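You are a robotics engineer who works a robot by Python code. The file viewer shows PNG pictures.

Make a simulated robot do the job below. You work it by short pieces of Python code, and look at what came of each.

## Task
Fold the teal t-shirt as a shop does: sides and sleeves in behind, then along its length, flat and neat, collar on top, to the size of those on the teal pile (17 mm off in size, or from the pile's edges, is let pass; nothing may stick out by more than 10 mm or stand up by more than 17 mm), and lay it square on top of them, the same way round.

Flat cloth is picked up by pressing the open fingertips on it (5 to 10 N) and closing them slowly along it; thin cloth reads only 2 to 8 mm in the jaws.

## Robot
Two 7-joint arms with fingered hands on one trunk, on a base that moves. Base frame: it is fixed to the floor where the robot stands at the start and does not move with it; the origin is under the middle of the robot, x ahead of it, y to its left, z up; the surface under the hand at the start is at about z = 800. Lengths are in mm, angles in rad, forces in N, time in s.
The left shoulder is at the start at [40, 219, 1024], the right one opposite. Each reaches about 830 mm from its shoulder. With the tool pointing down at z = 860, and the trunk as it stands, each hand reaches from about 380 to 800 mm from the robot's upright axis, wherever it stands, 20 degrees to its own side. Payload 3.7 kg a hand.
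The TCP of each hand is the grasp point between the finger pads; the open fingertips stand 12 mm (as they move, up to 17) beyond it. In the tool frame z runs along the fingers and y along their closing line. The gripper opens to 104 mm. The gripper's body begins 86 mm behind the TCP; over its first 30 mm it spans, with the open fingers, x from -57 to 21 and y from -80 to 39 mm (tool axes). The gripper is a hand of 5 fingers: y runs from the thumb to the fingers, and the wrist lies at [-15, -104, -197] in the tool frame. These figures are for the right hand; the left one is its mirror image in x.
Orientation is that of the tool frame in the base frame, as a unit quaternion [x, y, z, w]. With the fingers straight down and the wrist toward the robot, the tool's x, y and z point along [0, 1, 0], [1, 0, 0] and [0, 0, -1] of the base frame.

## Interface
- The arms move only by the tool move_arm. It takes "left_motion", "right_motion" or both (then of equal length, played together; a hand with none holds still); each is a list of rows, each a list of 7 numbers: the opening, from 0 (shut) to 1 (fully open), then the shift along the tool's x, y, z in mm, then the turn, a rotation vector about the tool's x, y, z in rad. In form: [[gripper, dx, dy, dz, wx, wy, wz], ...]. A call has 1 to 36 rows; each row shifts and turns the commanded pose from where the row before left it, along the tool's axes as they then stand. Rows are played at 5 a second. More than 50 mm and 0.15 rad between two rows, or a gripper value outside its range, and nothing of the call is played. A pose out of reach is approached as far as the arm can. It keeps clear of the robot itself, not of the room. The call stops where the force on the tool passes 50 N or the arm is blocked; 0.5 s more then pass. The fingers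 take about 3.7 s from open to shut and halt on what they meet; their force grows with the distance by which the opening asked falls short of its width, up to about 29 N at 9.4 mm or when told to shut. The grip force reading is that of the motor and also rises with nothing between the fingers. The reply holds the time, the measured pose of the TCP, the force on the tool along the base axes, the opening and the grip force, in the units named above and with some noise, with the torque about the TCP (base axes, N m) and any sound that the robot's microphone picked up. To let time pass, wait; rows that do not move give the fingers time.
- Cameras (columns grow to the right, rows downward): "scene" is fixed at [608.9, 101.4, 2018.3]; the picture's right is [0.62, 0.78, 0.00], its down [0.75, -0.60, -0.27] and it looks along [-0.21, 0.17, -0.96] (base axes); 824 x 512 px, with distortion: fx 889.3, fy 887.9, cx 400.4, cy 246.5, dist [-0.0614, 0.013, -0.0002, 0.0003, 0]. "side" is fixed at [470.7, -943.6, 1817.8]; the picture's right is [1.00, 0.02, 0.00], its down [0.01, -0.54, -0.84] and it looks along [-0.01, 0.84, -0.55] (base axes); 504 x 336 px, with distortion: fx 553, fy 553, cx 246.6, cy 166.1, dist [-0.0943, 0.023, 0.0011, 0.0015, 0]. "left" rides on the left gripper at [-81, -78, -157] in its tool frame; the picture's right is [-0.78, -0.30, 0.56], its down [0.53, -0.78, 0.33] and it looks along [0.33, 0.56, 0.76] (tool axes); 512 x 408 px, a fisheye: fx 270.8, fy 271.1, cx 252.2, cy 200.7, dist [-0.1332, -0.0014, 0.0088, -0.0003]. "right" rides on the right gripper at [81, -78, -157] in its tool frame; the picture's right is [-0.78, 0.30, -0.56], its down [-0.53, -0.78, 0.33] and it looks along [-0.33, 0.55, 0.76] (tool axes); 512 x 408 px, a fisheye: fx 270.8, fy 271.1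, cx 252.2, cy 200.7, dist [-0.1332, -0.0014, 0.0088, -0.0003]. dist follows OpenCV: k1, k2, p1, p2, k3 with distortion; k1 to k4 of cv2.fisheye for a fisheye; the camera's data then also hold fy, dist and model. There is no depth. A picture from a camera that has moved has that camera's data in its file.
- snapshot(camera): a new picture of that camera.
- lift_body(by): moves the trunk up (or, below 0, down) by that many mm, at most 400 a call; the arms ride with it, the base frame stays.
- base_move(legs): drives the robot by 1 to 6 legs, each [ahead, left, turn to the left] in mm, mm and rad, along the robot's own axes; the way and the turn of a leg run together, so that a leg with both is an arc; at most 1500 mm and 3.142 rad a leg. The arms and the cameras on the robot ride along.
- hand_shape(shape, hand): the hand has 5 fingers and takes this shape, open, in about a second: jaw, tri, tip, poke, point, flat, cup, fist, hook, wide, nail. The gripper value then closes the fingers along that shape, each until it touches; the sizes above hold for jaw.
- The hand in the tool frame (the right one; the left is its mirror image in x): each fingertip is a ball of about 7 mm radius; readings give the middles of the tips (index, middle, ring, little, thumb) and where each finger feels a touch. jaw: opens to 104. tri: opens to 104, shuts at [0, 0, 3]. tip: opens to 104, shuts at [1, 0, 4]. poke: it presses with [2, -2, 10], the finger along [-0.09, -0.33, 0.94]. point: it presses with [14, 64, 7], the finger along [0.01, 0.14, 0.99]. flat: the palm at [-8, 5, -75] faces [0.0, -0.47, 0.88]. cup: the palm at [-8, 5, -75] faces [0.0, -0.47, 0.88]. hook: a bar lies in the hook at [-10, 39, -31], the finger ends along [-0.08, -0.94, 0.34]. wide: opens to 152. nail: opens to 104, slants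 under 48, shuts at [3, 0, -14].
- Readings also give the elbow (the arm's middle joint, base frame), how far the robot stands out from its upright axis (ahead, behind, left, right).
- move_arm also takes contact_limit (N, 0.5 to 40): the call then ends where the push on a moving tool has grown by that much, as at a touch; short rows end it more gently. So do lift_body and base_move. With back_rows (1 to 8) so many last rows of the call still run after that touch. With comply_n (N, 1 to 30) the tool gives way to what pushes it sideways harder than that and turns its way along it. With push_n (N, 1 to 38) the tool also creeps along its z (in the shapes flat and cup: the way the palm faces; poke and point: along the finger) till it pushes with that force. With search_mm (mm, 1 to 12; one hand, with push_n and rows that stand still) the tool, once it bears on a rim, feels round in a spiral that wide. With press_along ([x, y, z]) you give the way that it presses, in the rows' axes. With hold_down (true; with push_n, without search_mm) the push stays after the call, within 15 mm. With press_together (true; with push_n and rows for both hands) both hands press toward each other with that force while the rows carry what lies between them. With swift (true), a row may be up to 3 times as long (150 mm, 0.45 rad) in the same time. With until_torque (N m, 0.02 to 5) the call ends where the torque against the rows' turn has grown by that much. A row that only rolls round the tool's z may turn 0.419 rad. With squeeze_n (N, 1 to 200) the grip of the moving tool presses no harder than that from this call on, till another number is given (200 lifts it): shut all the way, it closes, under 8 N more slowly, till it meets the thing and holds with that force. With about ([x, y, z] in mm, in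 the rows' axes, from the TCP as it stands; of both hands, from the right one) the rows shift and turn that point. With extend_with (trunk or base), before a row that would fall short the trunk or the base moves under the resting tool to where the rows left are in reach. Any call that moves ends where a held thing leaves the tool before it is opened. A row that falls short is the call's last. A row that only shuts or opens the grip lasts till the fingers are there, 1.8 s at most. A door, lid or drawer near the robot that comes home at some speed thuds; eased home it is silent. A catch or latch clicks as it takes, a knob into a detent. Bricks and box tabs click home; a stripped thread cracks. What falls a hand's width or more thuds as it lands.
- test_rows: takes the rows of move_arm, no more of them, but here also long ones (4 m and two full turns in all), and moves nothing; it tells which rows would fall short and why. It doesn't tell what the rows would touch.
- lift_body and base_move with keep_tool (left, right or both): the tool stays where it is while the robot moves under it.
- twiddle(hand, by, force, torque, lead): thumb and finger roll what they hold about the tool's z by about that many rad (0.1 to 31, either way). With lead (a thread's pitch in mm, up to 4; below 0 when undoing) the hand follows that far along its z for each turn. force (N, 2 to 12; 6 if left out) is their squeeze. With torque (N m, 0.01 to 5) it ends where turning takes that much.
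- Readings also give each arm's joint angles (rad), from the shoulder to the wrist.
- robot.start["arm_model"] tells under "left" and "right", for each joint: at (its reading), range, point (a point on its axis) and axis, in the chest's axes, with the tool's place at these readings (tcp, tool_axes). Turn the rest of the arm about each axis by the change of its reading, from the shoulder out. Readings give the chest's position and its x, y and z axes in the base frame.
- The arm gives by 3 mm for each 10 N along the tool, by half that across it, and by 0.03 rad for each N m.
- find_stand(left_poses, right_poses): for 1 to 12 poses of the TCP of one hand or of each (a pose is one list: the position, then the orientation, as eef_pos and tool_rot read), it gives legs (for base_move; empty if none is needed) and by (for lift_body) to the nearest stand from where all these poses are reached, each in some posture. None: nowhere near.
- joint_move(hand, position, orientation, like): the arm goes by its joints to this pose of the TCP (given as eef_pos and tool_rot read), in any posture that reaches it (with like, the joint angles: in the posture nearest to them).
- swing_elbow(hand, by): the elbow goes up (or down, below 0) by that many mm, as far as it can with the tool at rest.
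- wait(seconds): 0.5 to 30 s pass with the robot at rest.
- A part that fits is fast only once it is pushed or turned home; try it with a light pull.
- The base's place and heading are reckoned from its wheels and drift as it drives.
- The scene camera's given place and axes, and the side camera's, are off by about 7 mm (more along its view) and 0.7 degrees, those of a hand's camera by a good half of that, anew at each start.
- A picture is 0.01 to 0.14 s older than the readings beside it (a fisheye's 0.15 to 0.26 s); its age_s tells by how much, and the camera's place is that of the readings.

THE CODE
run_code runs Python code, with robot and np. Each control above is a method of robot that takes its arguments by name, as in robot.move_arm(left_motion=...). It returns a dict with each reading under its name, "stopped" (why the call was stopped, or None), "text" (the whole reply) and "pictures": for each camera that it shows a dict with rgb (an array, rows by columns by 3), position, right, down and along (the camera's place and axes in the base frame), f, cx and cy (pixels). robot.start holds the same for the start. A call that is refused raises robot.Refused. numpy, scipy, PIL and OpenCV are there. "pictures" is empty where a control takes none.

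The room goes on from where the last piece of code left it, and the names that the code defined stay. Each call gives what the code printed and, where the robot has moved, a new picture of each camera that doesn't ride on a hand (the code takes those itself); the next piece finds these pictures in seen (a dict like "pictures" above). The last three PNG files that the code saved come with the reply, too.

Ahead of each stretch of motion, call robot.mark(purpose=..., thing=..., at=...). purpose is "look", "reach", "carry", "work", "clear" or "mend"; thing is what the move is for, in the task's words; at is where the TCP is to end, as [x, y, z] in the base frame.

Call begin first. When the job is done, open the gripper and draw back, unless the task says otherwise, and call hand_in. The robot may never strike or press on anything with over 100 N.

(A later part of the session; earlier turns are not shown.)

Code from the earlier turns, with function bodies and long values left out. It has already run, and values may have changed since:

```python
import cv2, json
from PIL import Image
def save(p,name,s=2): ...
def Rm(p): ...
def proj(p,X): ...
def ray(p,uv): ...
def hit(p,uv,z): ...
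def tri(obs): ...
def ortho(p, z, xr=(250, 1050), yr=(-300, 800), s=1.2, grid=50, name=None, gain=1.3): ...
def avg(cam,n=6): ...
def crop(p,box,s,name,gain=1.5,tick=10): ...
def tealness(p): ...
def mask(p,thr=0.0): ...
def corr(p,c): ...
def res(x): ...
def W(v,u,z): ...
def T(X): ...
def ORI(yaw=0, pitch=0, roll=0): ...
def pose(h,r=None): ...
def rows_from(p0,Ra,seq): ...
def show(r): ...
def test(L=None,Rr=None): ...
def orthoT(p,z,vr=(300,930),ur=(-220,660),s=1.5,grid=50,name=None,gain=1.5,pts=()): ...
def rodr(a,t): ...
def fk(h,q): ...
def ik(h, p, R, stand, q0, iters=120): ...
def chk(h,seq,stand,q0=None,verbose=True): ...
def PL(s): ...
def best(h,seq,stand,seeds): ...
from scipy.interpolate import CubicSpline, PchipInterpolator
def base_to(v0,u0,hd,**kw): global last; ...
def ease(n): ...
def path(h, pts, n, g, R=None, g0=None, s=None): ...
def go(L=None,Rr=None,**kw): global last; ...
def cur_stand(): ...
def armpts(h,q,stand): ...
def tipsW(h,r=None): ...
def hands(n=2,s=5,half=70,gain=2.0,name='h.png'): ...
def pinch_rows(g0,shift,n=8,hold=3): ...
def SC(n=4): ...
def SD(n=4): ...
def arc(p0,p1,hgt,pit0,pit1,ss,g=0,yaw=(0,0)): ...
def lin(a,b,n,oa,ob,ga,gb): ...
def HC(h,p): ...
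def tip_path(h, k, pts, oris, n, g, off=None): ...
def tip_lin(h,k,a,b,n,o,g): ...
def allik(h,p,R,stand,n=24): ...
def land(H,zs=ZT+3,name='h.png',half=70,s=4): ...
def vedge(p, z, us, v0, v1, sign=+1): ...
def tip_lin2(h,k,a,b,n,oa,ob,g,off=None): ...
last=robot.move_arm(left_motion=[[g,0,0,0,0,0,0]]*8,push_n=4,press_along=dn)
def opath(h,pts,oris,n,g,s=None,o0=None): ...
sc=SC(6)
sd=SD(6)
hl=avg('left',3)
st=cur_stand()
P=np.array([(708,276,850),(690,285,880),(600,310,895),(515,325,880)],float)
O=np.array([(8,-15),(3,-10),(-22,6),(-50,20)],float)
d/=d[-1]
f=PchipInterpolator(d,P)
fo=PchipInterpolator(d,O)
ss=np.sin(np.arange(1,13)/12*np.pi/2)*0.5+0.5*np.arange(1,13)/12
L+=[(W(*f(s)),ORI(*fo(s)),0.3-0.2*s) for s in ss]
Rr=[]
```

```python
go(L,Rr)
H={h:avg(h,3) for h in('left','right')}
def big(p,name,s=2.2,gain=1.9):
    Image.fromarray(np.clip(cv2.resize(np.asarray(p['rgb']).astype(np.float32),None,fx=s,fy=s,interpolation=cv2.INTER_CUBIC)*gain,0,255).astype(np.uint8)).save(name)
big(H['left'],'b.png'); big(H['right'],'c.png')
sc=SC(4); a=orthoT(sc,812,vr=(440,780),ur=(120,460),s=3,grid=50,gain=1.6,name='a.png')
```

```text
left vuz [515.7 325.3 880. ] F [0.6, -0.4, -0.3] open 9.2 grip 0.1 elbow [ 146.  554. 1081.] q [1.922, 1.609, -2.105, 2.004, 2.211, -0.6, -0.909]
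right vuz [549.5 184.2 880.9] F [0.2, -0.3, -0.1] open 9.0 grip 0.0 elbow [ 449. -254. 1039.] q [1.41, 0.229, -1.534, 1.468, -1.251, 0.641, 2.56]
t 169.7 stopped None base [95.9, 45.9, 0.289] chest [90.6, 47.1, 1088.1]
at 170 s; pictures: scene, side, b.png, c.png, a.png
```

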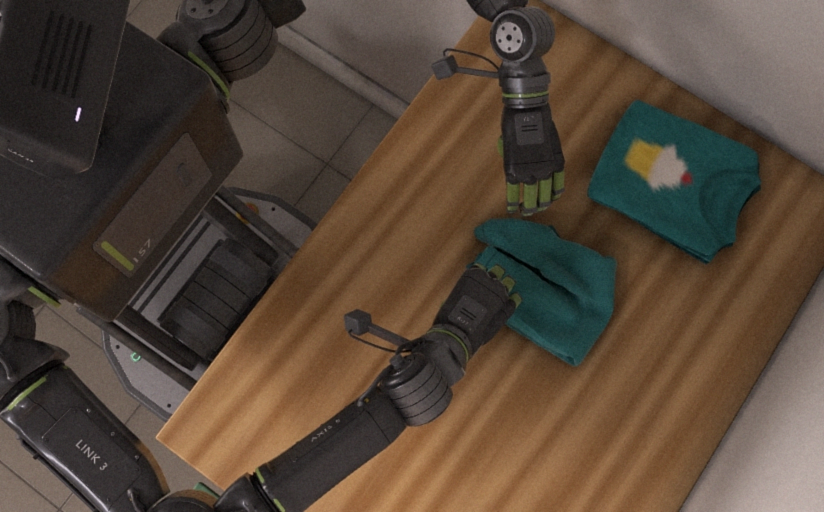

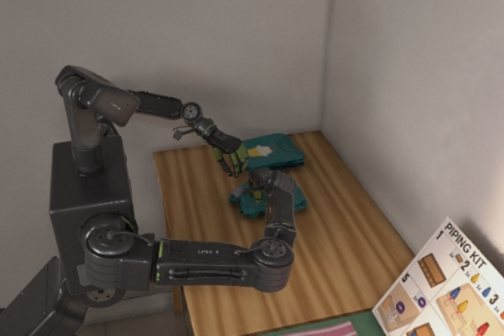

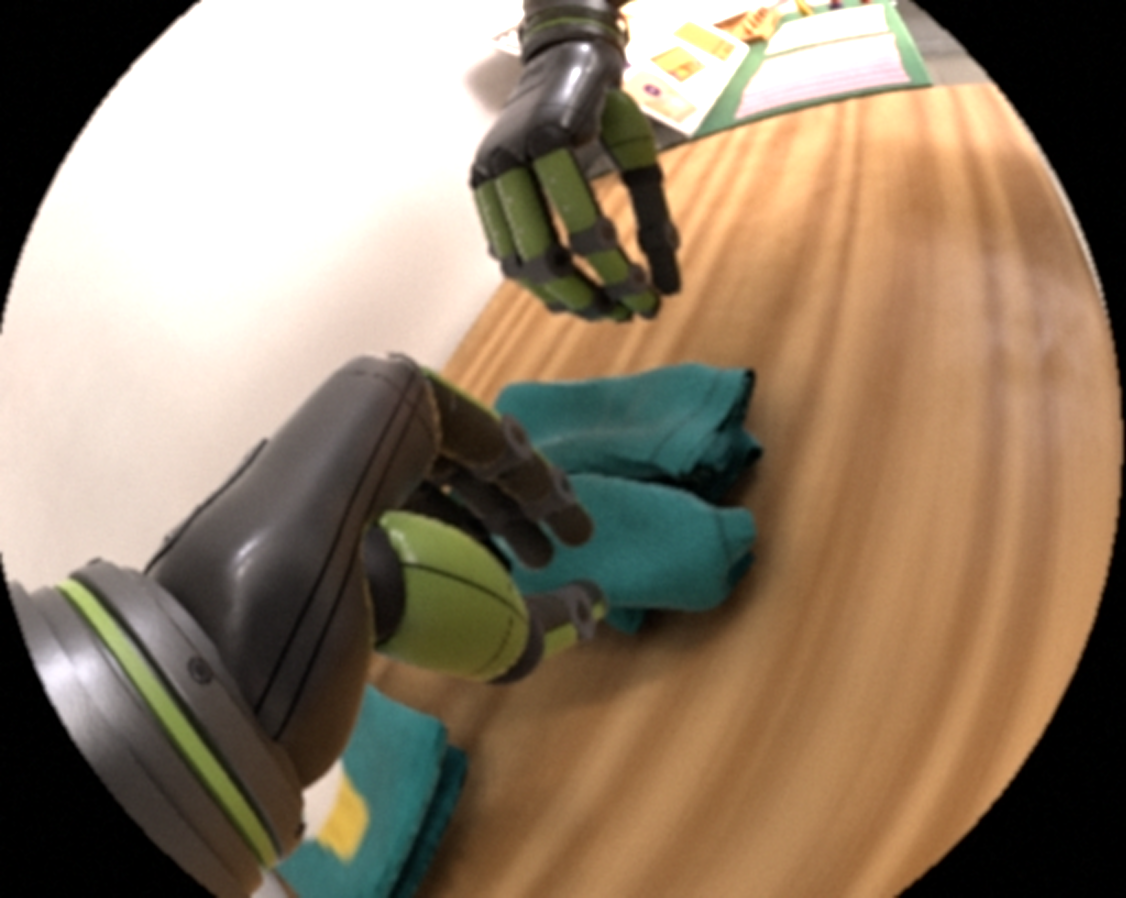

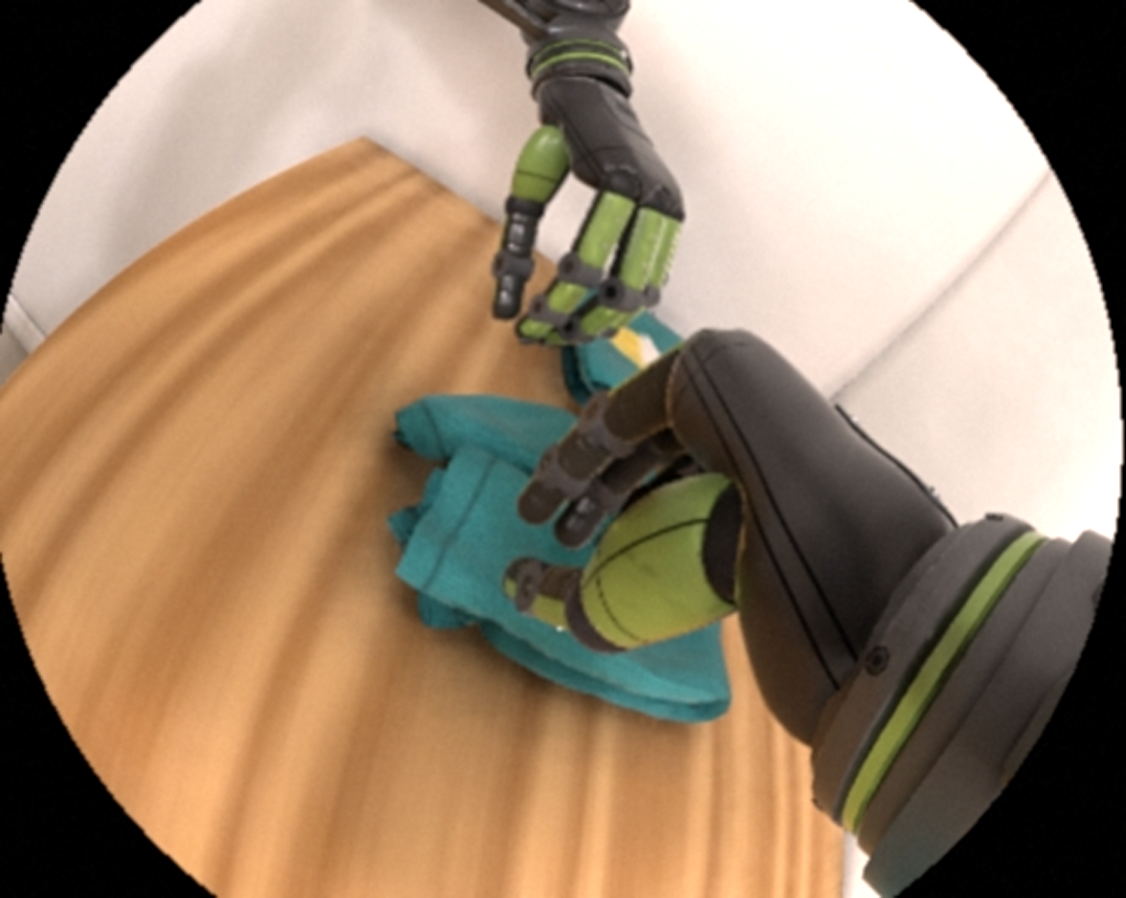

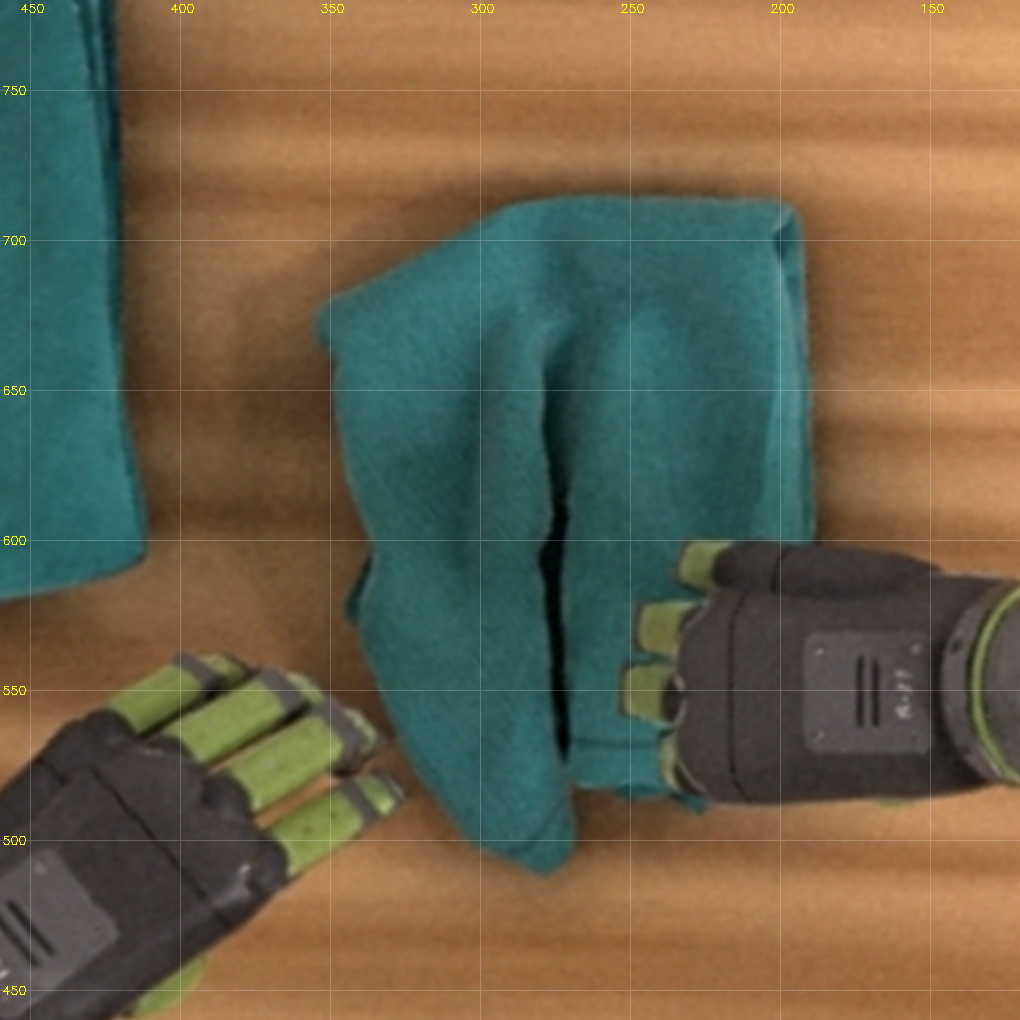

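```python
H={h:avg(h,8) for h in('left','right')}
crop(H['left'],(225,155,365,300),7,'a.png',gain=3.0)
crop(H['right'],(165,165,345,335),6,'b.png',gain=2.6)
```

```text
at 170 s; pictures: a.png, b.png
```

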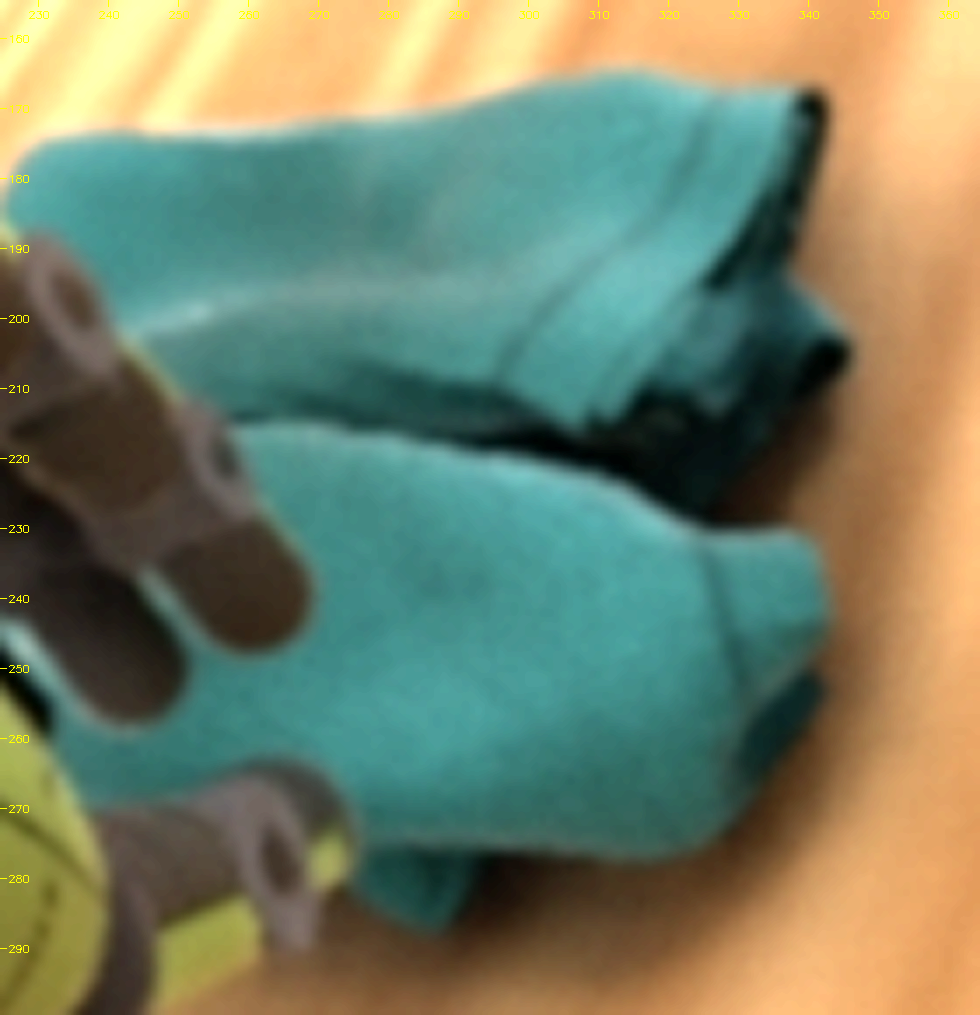

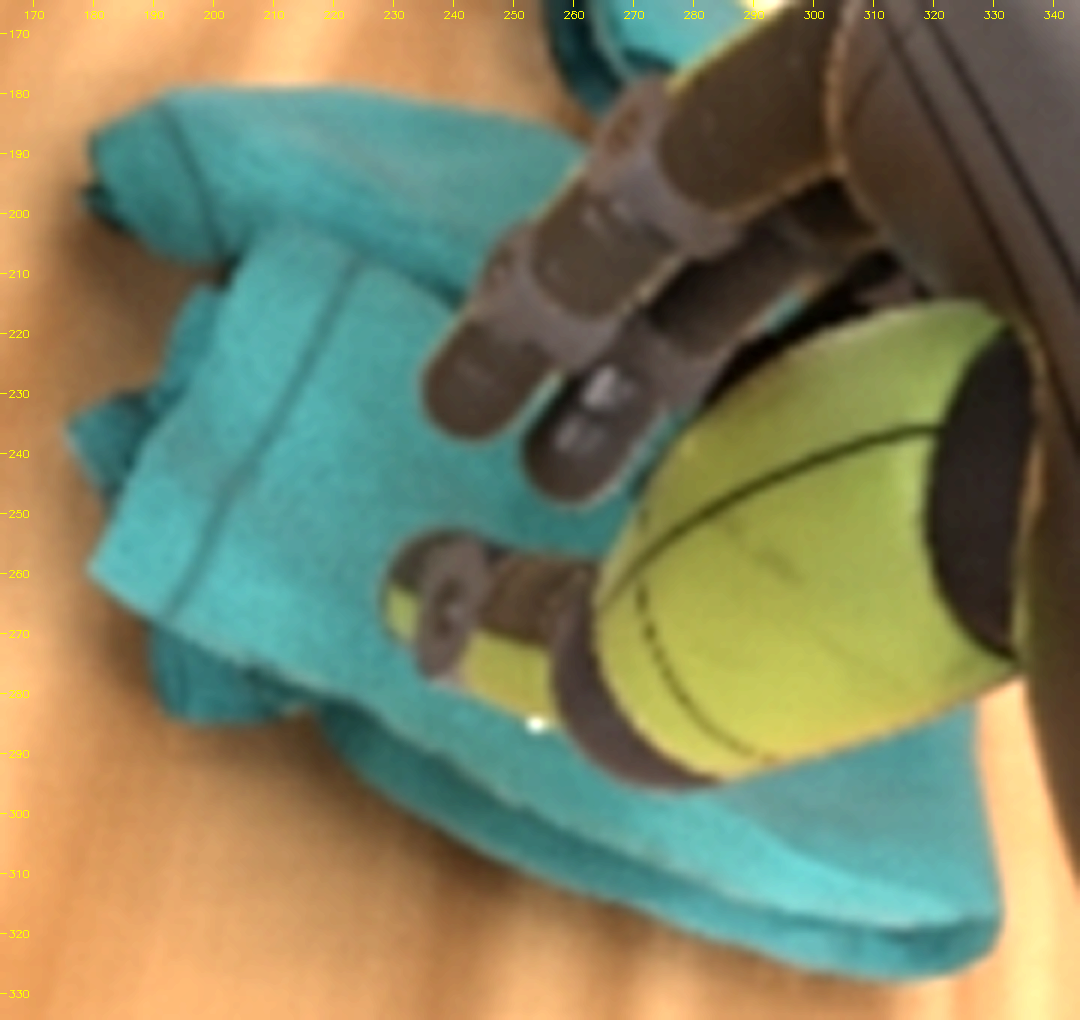

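```python
PL=HC('left',H['left']); PR=HC('right',H['right'])
for n,a,b in [('R hem corner',(341,168),(179.5,259)),('neck peak',(346,205),(175.5,236)),('L tip top',(342,243),(180,188)),('L tip low',(342,253),(179,197)),('stitch R edge',(326,169),(192,266)),('R lobe hem at pleat',(322,199),(207,204))]:
    X,e=tri([(PL,np.array(a,float)),(PR,np.array(b,float))]); print(n,np.round(T(X),1),e)
print('peek',np.round(T(hit(PL,np.array([[287,287.],[293,277],[276,280]]),799)),1))
print('L outline', [np.round(T(hit(PL,np.array([[322,276.],[330,268],[300,275]]),z)),1).tolist() for z in(800,812,825)])
o=[orthoT(PL,z,vr=(450,730),ur=(160,380),s=2.6,grid=20,gain=2.6) for z in (800,830)]
Image.fromarray(np.hstack(o)).save('a.png')
o=[orthoT(PR,z,vr=(450,730),ur=(160,380),s=2.6,grid=20,gain=2.4) for z in (800,830)]
Image.fromarray(np.hstack(o)).save('b.png')
```

```text
R hem corner [521.6 189.  819.7] [array([-1.2, -0. ]), array([-1.6, -0.1])]
neck peak [515.1 225.  800.4] [array([-2.3, -0.1]), array([-2.5, -0.2])]
L tip top [497.2 275.8 812.2] [array([-2.9, -0.1]), array([-2.5, -0.2])]
L tip low [503.  279.  797.5] [array([-2.9, -0.1]), array([-2.5, -0.2])]
stitch R edge [537.2 190.  821.1] [array([1.6, 0.1]), array([ 2.1, -0. ])]
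R lobe hem at pleat [520.5 244.6 838.8] [array([-5.4, -0.7]), array([-5.5,  0.1])]
peek [[545.9 323.4 799. ]
 [544.2 311.7 799. ]
 [564.1 318.9 799. ]]
L outline [[[510.3, 305.6, 800.0], [505.1, 296.5, 800.0], [536.0, 308.5, 800.0]], [[502.0, 309.5, 812.0], [497.1, 301.0, 812.0], [526.1, 312.3, 812.0]], [[493.0, 313.8, 825.0], [488.4, 305.8, 825.0], [515.4, 316.3, 825.0]]]
at 170 s; pictures: a.png, b.png
```

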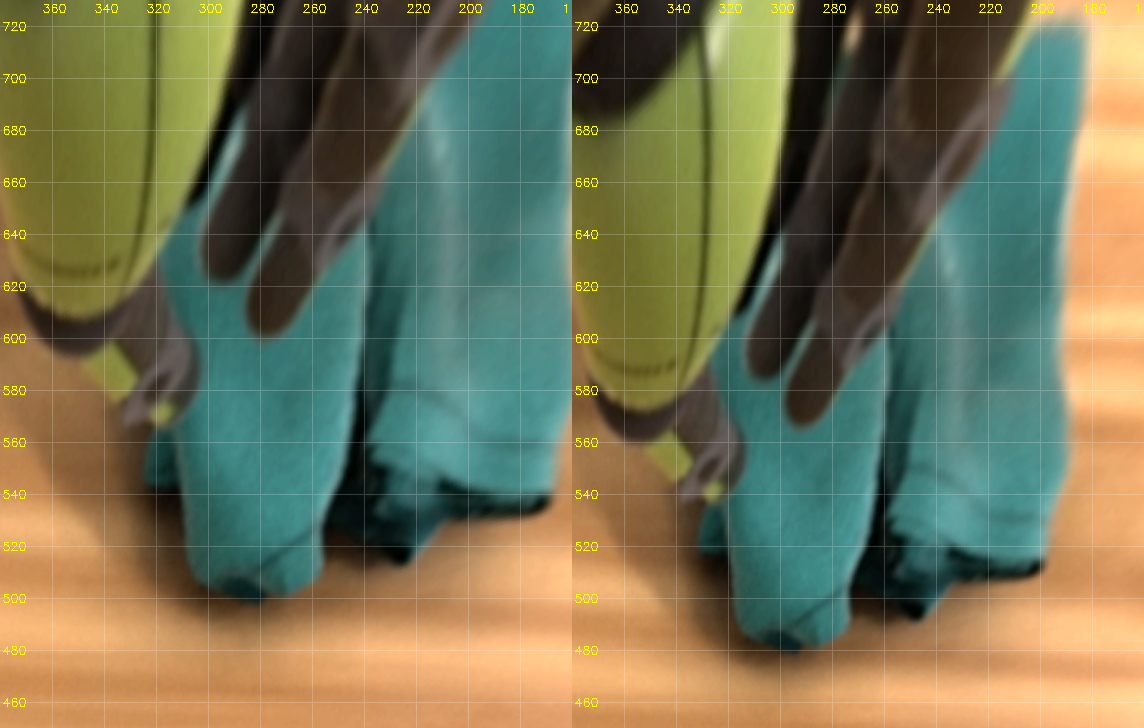

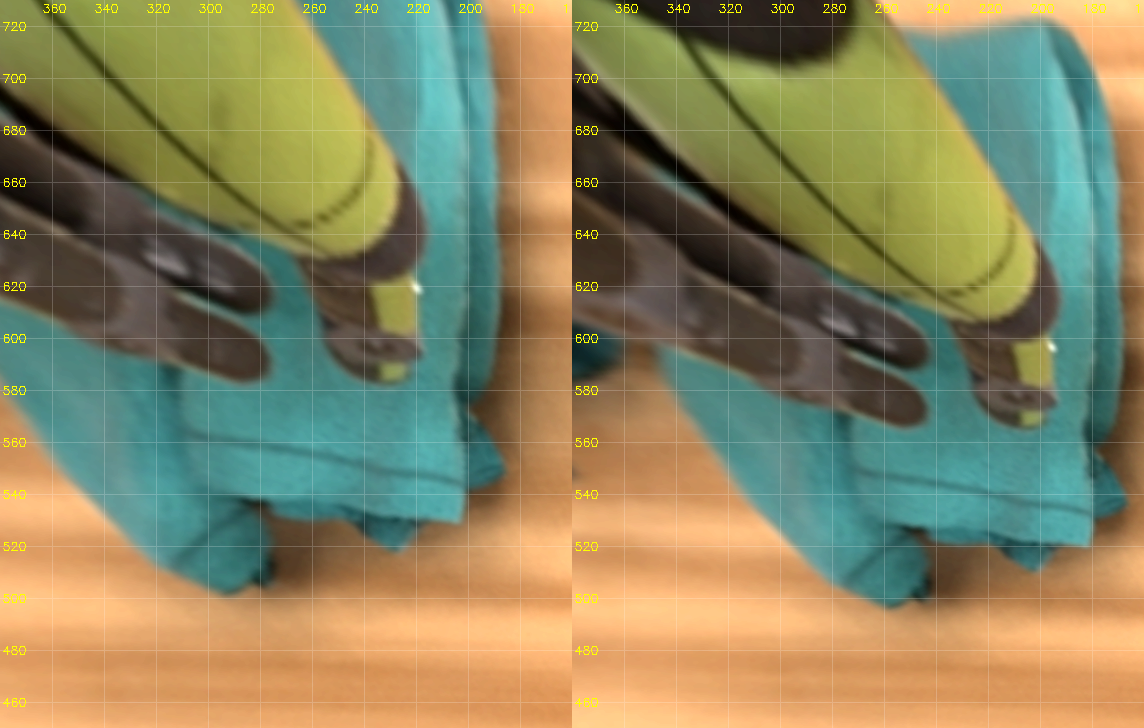

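```python
robot.mark(purpose='mend',thing='teal t-shirt',at=W(530,340,812).tolist())
L=opath('left',[(518,303,858),(519,300,840),(520,303,817)],[(-50,12),(-50,10),(-50,10)],7,0.087,o0=(-50,20))
Rr=opath('right',[(548,205,860),(547,209,842),(547,207,820)],[(90,12),(90,10),(90,10)],7,0.087,o0=(90,20))
test(L,Rr)
chk('left',lin((520,303,817),(535,365,812),3,(-50,10),(-80,10),0,0),cur_stand())
go(L,Rr)
H={h:avg(h,3) for h in('left','right')}
crop(H['left'],(150,120,380,330),4,'b.png',gain=2.6); crop(H['right'],(130,120,360,330),4,'c.png',gain=2.4)
```

```text
every row is in reach
left fingertips at the last pose, as now bent (base frame): [[421.0, 425.0, 815.0], [430.0, 439.0, 815.0], [439.0, 452.0, 819.0], [448.0, 465.0, 831.0], [403.0, 443.0, 812.0]]
right fingertips at the last pose, as now bent (base frame): [[457.0, 363.0, 818.0], [473.0, 368.0, 818.0], [489.0, 373.0, 822.0], [504.0, 377.0, 834.0], [470.0, 340.0, 814.0]]
left [525. 324. 815.] err 0.0 0.0 elb [ 213.  546. 1098.] q [ 1.84  1.38 -2.21  1.83  2.32 -0.64 -1.13]
left [530. 344. 814.] err 0.0 0.0 elb [ 232.  541. 1099.] q [ 1.78  1.32 -2.15  1.65  2.49 -0.84 -1.42]
left [535. 365. 812.] err 0.1 0.0 elb [ 255.  532. 1098.] q [ 1.73  1.25 -2.12  1.47  2.58 -1.05 -1.64]
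left vuz [519.6 302.6 818.2] F [-0.1, -0.4, 1.2] open 7.7 grip 0.0 elbow [ 199.  549. 1092.] q [1.798, 1.435, -2.142, 1.995, 1.941, -0.494, -0.649]
right vuz [547.  207.5 820.6] F [-0.2, 0.5, 1.5] open 7.9 grip 0.2 elbow [ 454. -202. 1039.] q [1.419, 0.065, -1.66, 1.306, -1.319, 0.672, 2.627]
t 171.5 stopped None base [95.9, 45.9, 0.289] chest [90.5, 47.3, 1088.2]
at 172 s; pictures: scene, side, b.png, c.png
```

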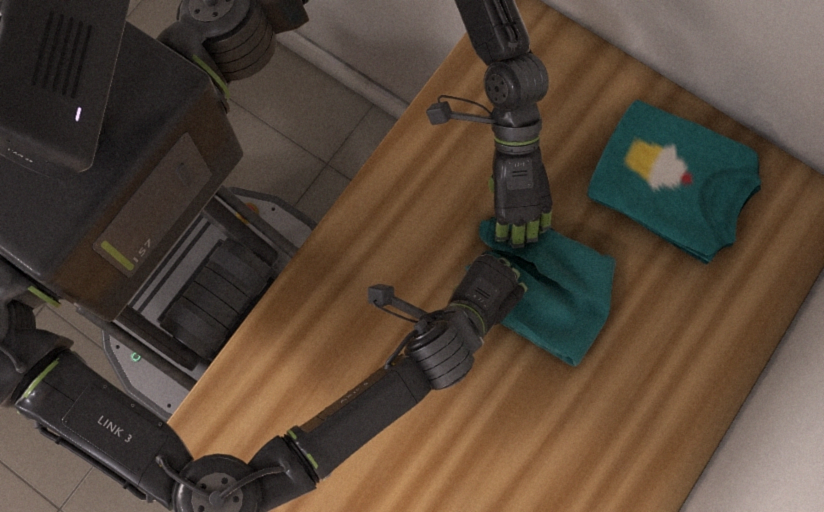

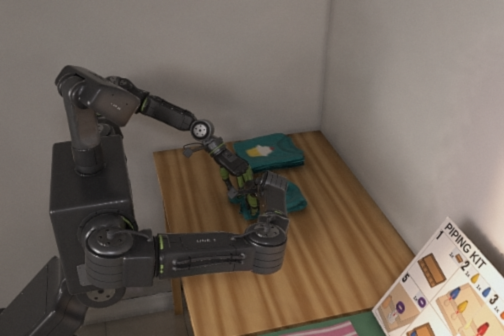

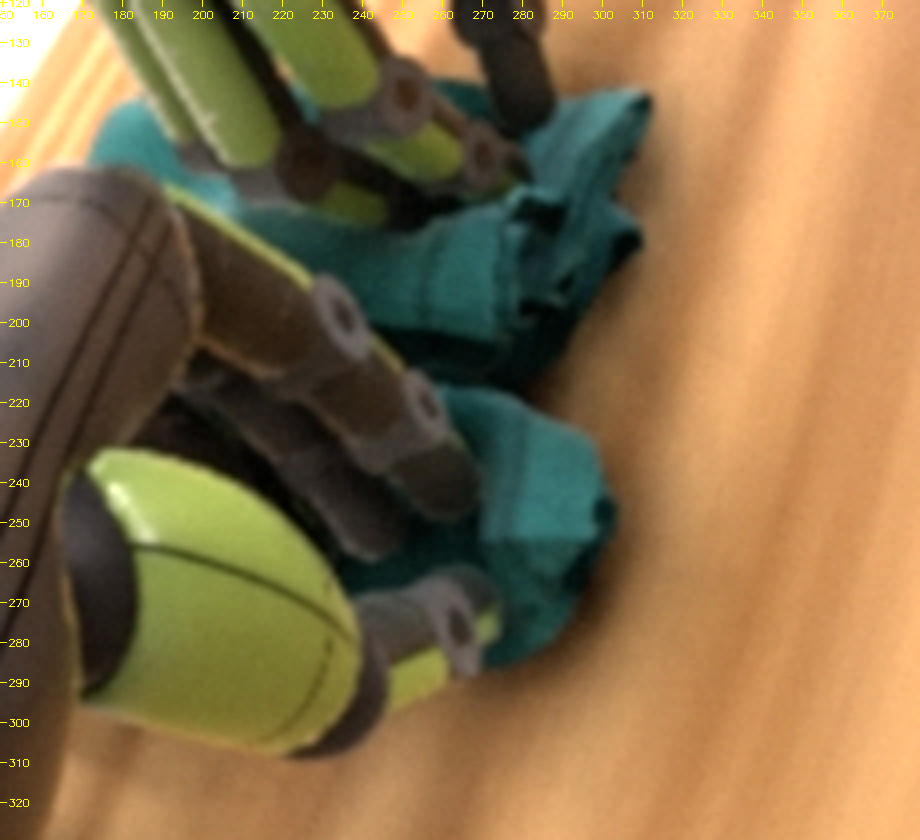

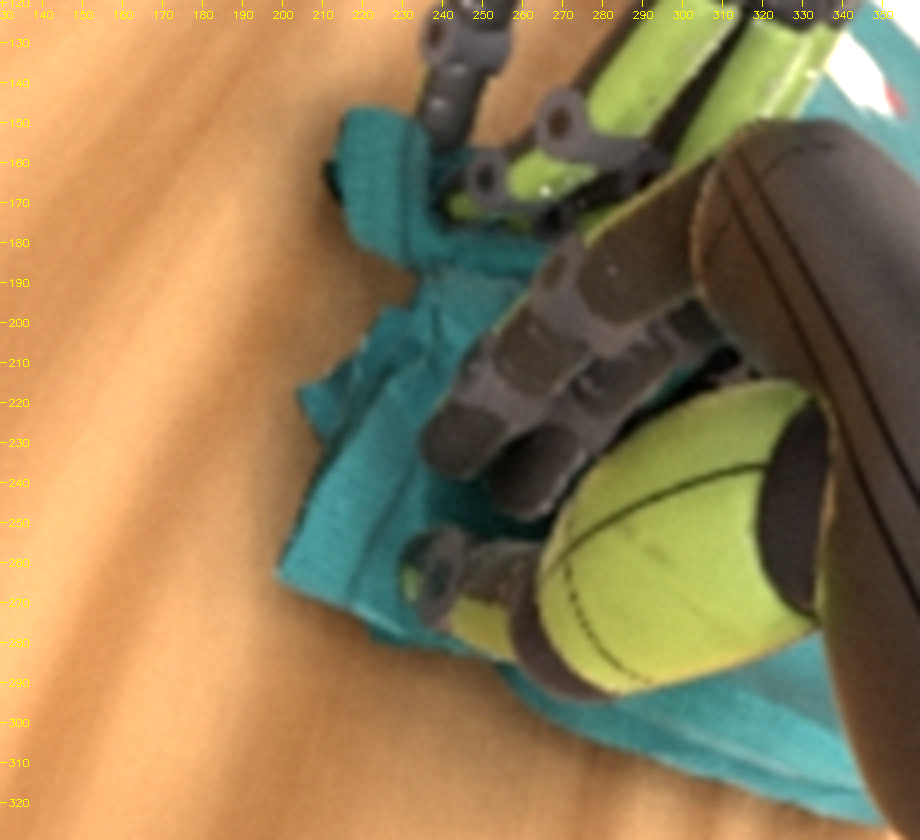

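```python
robot.mark(purpose='mend',thing='teal t-shirt',at=W(530,348,814).tolist())
L=lin((520,303,817),(520,306,814.5),1,(-50,10),(-51,10),.087,.087)+lin((520,306,814.5),(530,348,814),6,(-51,10),(-68,10),.087,.087)
Rr=lin((547,207,820),(547,206,817),1,(90,10),(90,10),.087,.087)+lin((547,206,817),(547,202,817),6,(90,10),(90,10),.087,.087)
go(L,Rr)
H={h:avg(h,3) for h in('left','right')}
crop(H['left'],(150,90,380,330),4,'b.png',gain=2.6); crop(H['right'],(130,90,360,330),4,'c.png',gain=2.4)
sc=SC(4); a=orthoT(sc,812,vr=(440,780),ur=(120,460),s=3,grid=50,gain=1.6,name='a.png')
```

```text
left vuz [530.2 347.9 813.1] F [0.3, -0.8, 1.2] open 9.7 grip 0.1 elbow [ 221.  544. 1089.] q [1.674, 1.365, -2.011, 1.679, 2.41, -0.833, -1.347]
right vuz [547.  201.4 816.7] F [0.1, 0.7, 2.0] open 8.4 grip 3.5 elbow [ 453. -207. 1037.] q [1.414, 0.082, -1.663, 1.323, -1.323, 0.667, 2.623]
t 173.4 stopped None base [95.9, 45.9, 0.287] chest [90.7, 47.4, 1088.1]
at 173 s; pictures: scene, side, b.png, c.png, a.png
```

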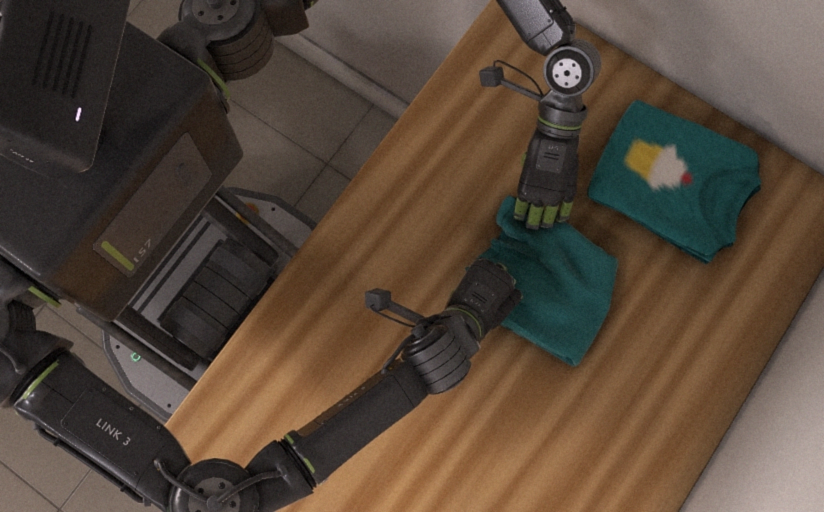

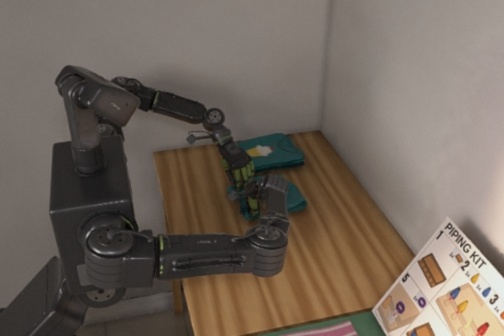

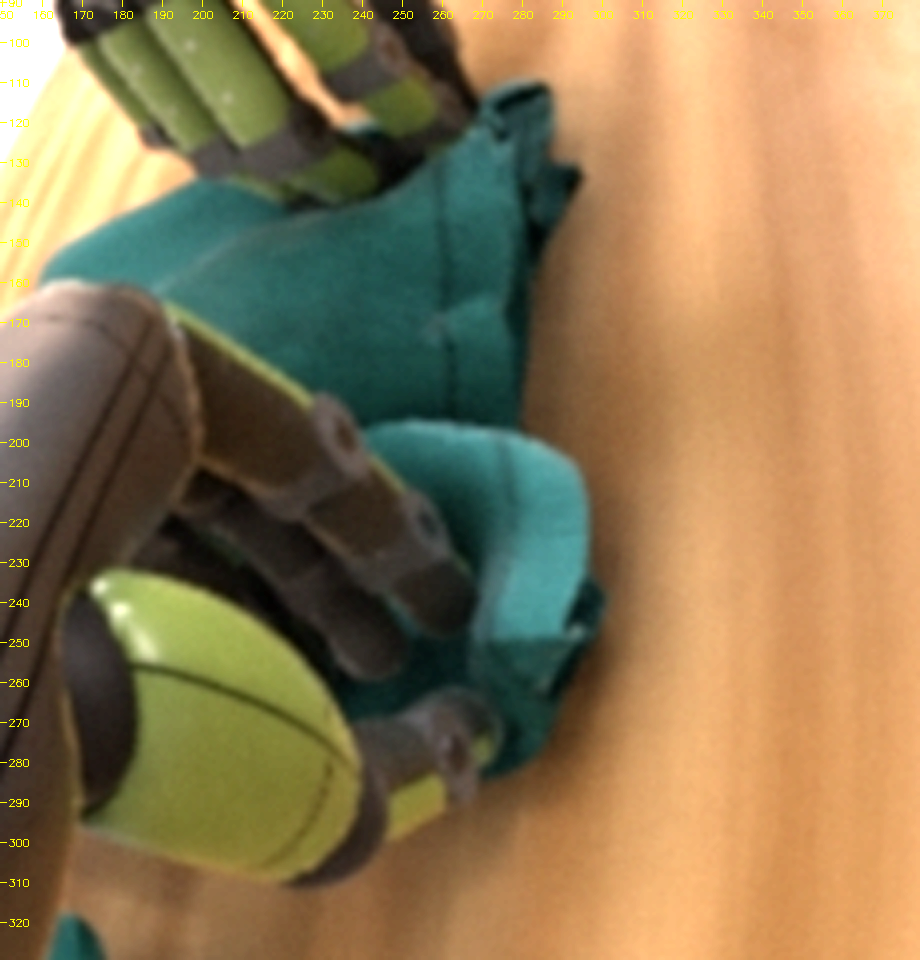

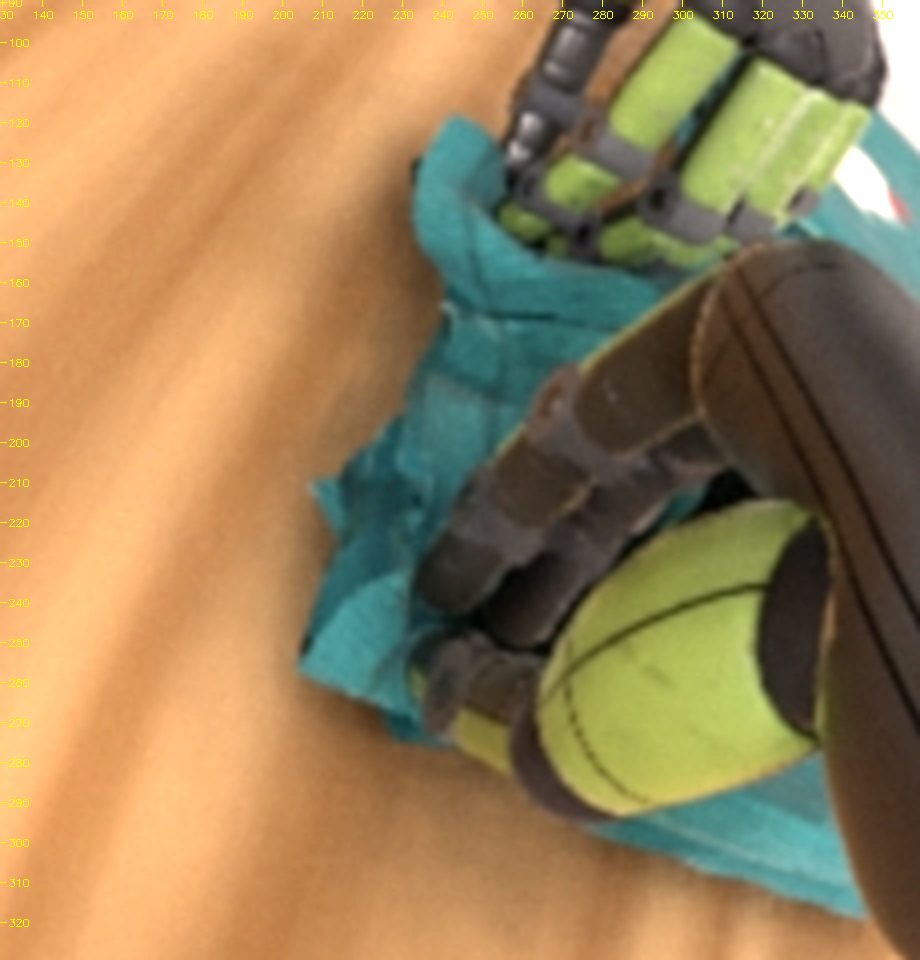

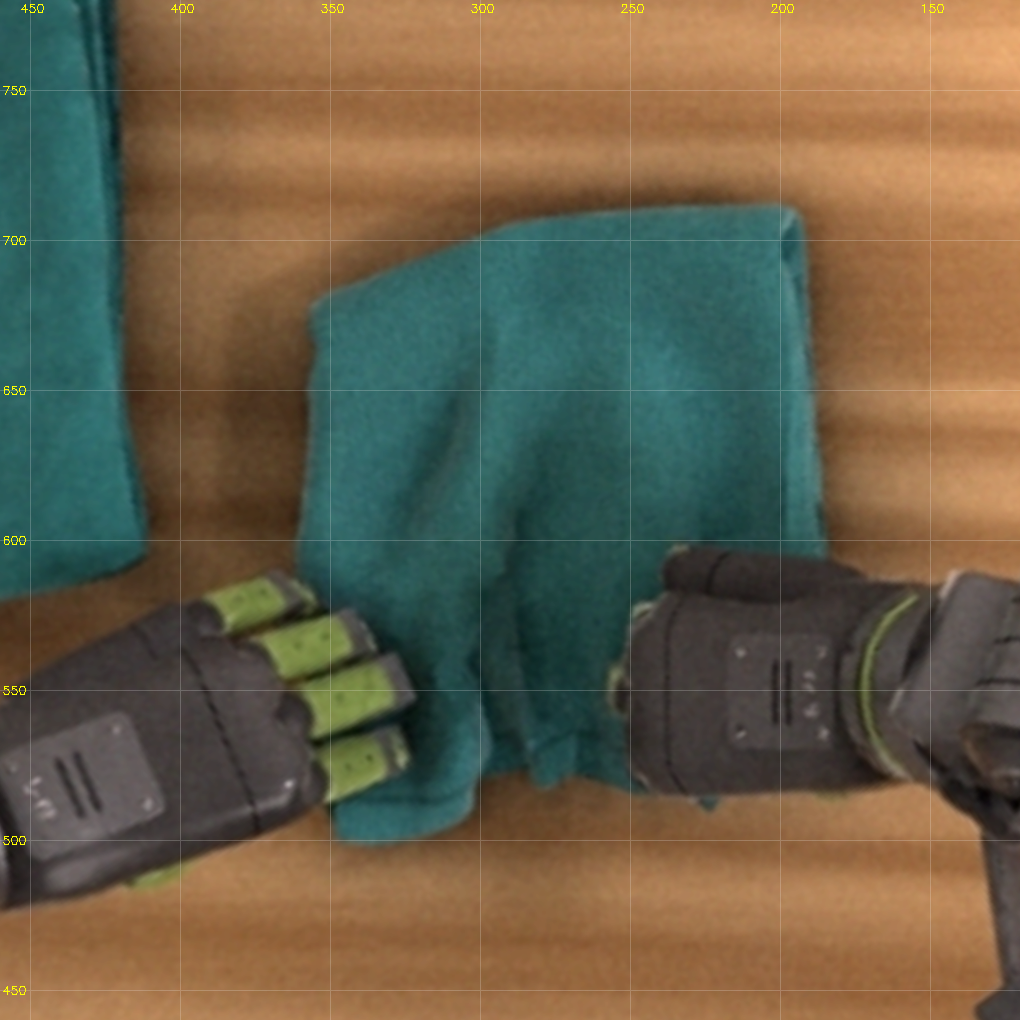

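```python
robot.mark(purpose='mend',thing='teal t-shirt',at=W(548,359,813).tolist())
L=lin((530,348,813.5),(548,359,813),4,(-68,10),(-72,10),.087,.087)
go(L,None)
H={h:avg(h,3) for h in('left','right')}
crop(H['left'],(130,90,360,330),4,'b.png',gain=2.6); crop(H['right'],(130,90,360,330),4,'c.png',gain=2.4)
sc=SC(4); a=orthoT(sc,812,vr=(440,780),ur=(120,460),s=3,grid=50,gain=1.6,name='a.png')
```

```text
left vuz [548.  359.  813.4] F [-0.5, -0.8, 1.1] open 8.6 grip 0.0 elbow [ 245.  537. 1088.] q [1.639, 1.286, -1.977, 1.529, 2.487, -0.944, -1.456]
right vuz [546.6 201.6 816.9] F [0.1, 1.2, 2.5] open 5.5 grip 0.7 elbow [ 453. -207. 1037.] q [1.414, 0.082, -1.663, 1.323, -1.323, 0.667, 2.623]
t 174.9 stopped None base [95.9, 45.9, 0.289] chest [90.6, 47.5, 1088.1]
at 175 s; pictures: scene, side, b.png, c.png, a.png
```

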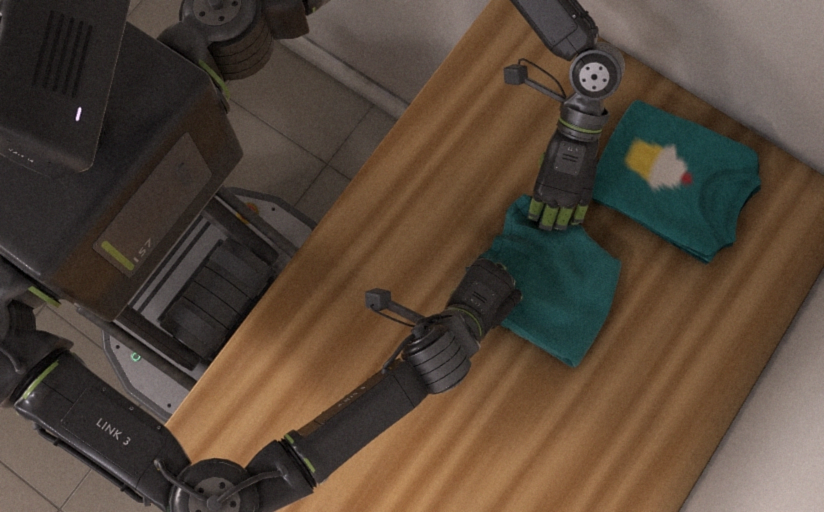

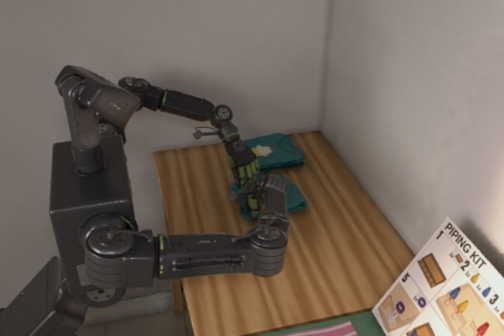

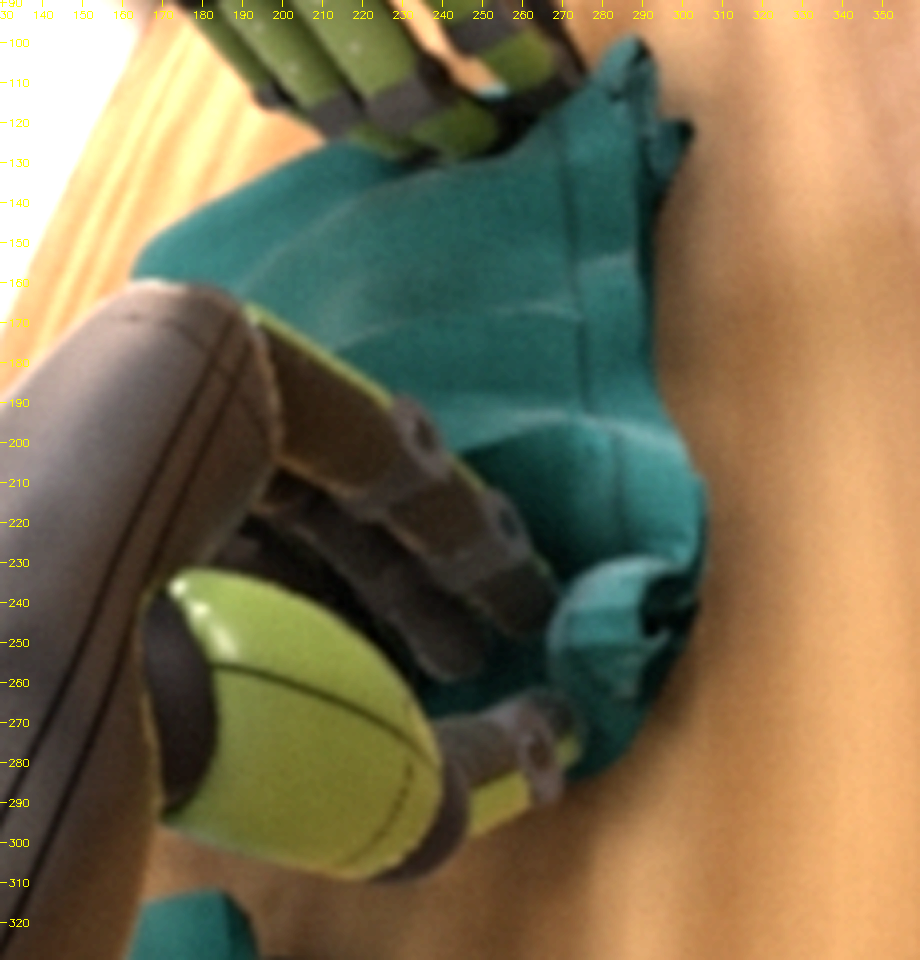

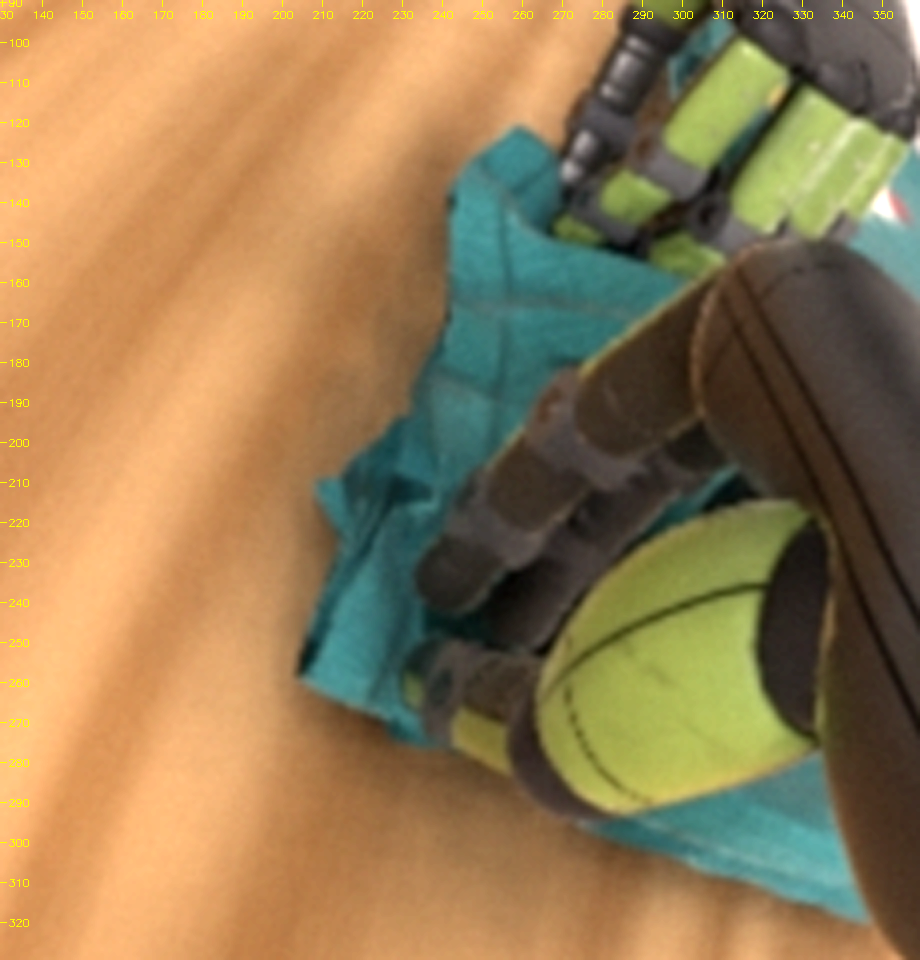

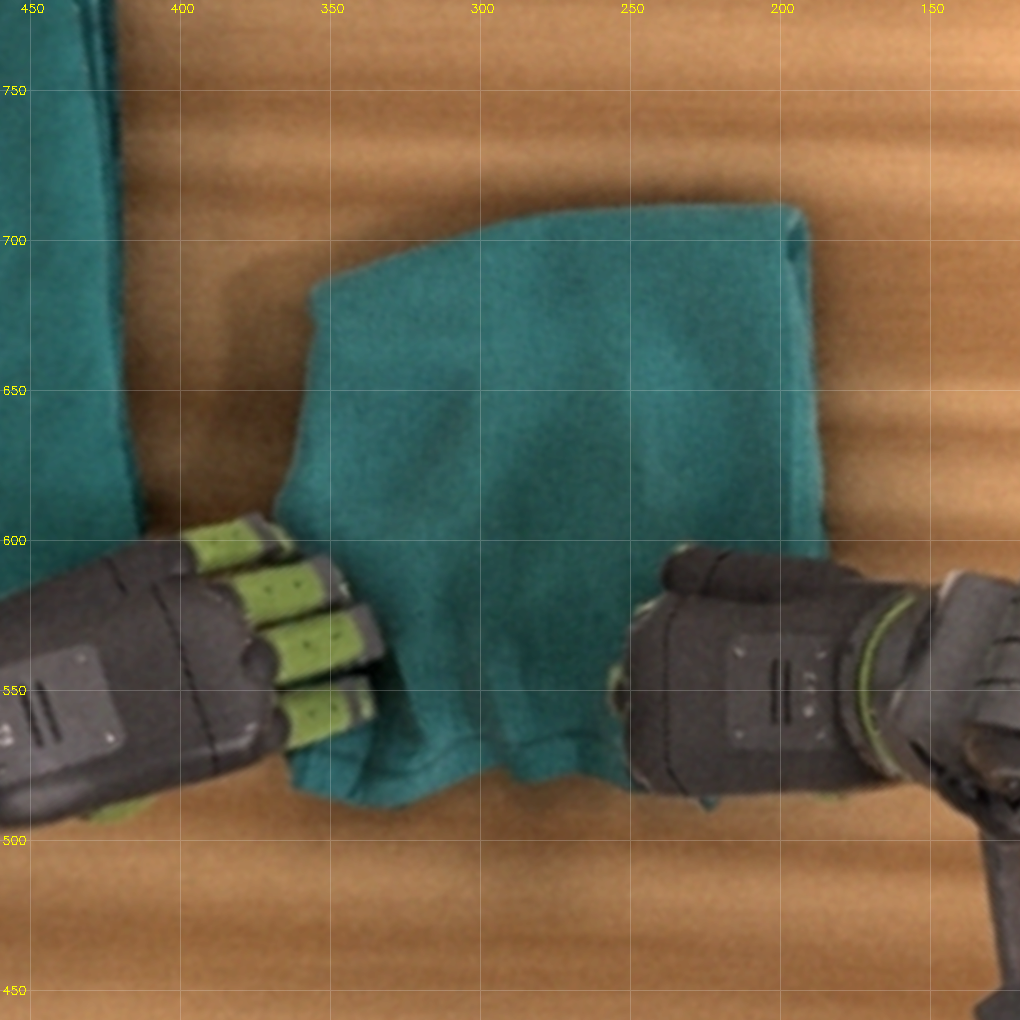

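```python
robot.mark(purpose='mend',thing='teal t-shirt',at=W(535,385,885).tolist())
L=opath('left',[(548,357,835),(545,365,865),(535,385,885)],[(-72,10),(-71,12),(-68,18)],6,0.2,o0=(-72,10))
Rr=opath('right',[(547,202,840),(540,185,868),(520,135,885)],[(90,10),(90,12),(90,18)],6,0.2,o0=(90,10))
L[0]=(L[0][0],L[0][1],0.087); Rr[0]=(Rr[0][0],Rr[0][1],0.087); L[1]=(L[1][0],L[1][1],0.087); Rr[1]=(Rr[1][0],Rr[1][1],0.087)
go(L,Rr)
H={h:avg(h,6) for h in('left','right')}
crop(H['left'],(180,130,380,330),5,'b.png',gain=2.8); crop(H['right'],(130,130,330,330),5,'c.png',gain=2.4)
sc=SC(4); a=orthoT(sc,812,vr=(440,780),ur=(120,460),s=3,grid=50,gain=1.6,name='a.png')
```

```text
left vuz [534.6 384.8 884.6] F [0.0, -0.2, -0.3] open 19.6 grip 0.1 elbow [ 199.  549. 1093.] q [1.759, 1.44, -1.936, 1.557, 2.564, -1.068, -1.433]
right vuz [519.8 135.2 884.4] F [0.3, 0.3, -0.3] open 21.3 grip 0.1 elbow [ 438. -304. 1059.] q [1.471, 0.393, -1.597, 1.703, -1.312, 0.607, 2.695]
t 177.0 stopped None base [95.9, 45.9, 0.289] chest [90.8, 47.2, 1088.1]
at 177 s; pictures: scene, side, b.png, c.png, a.png
```

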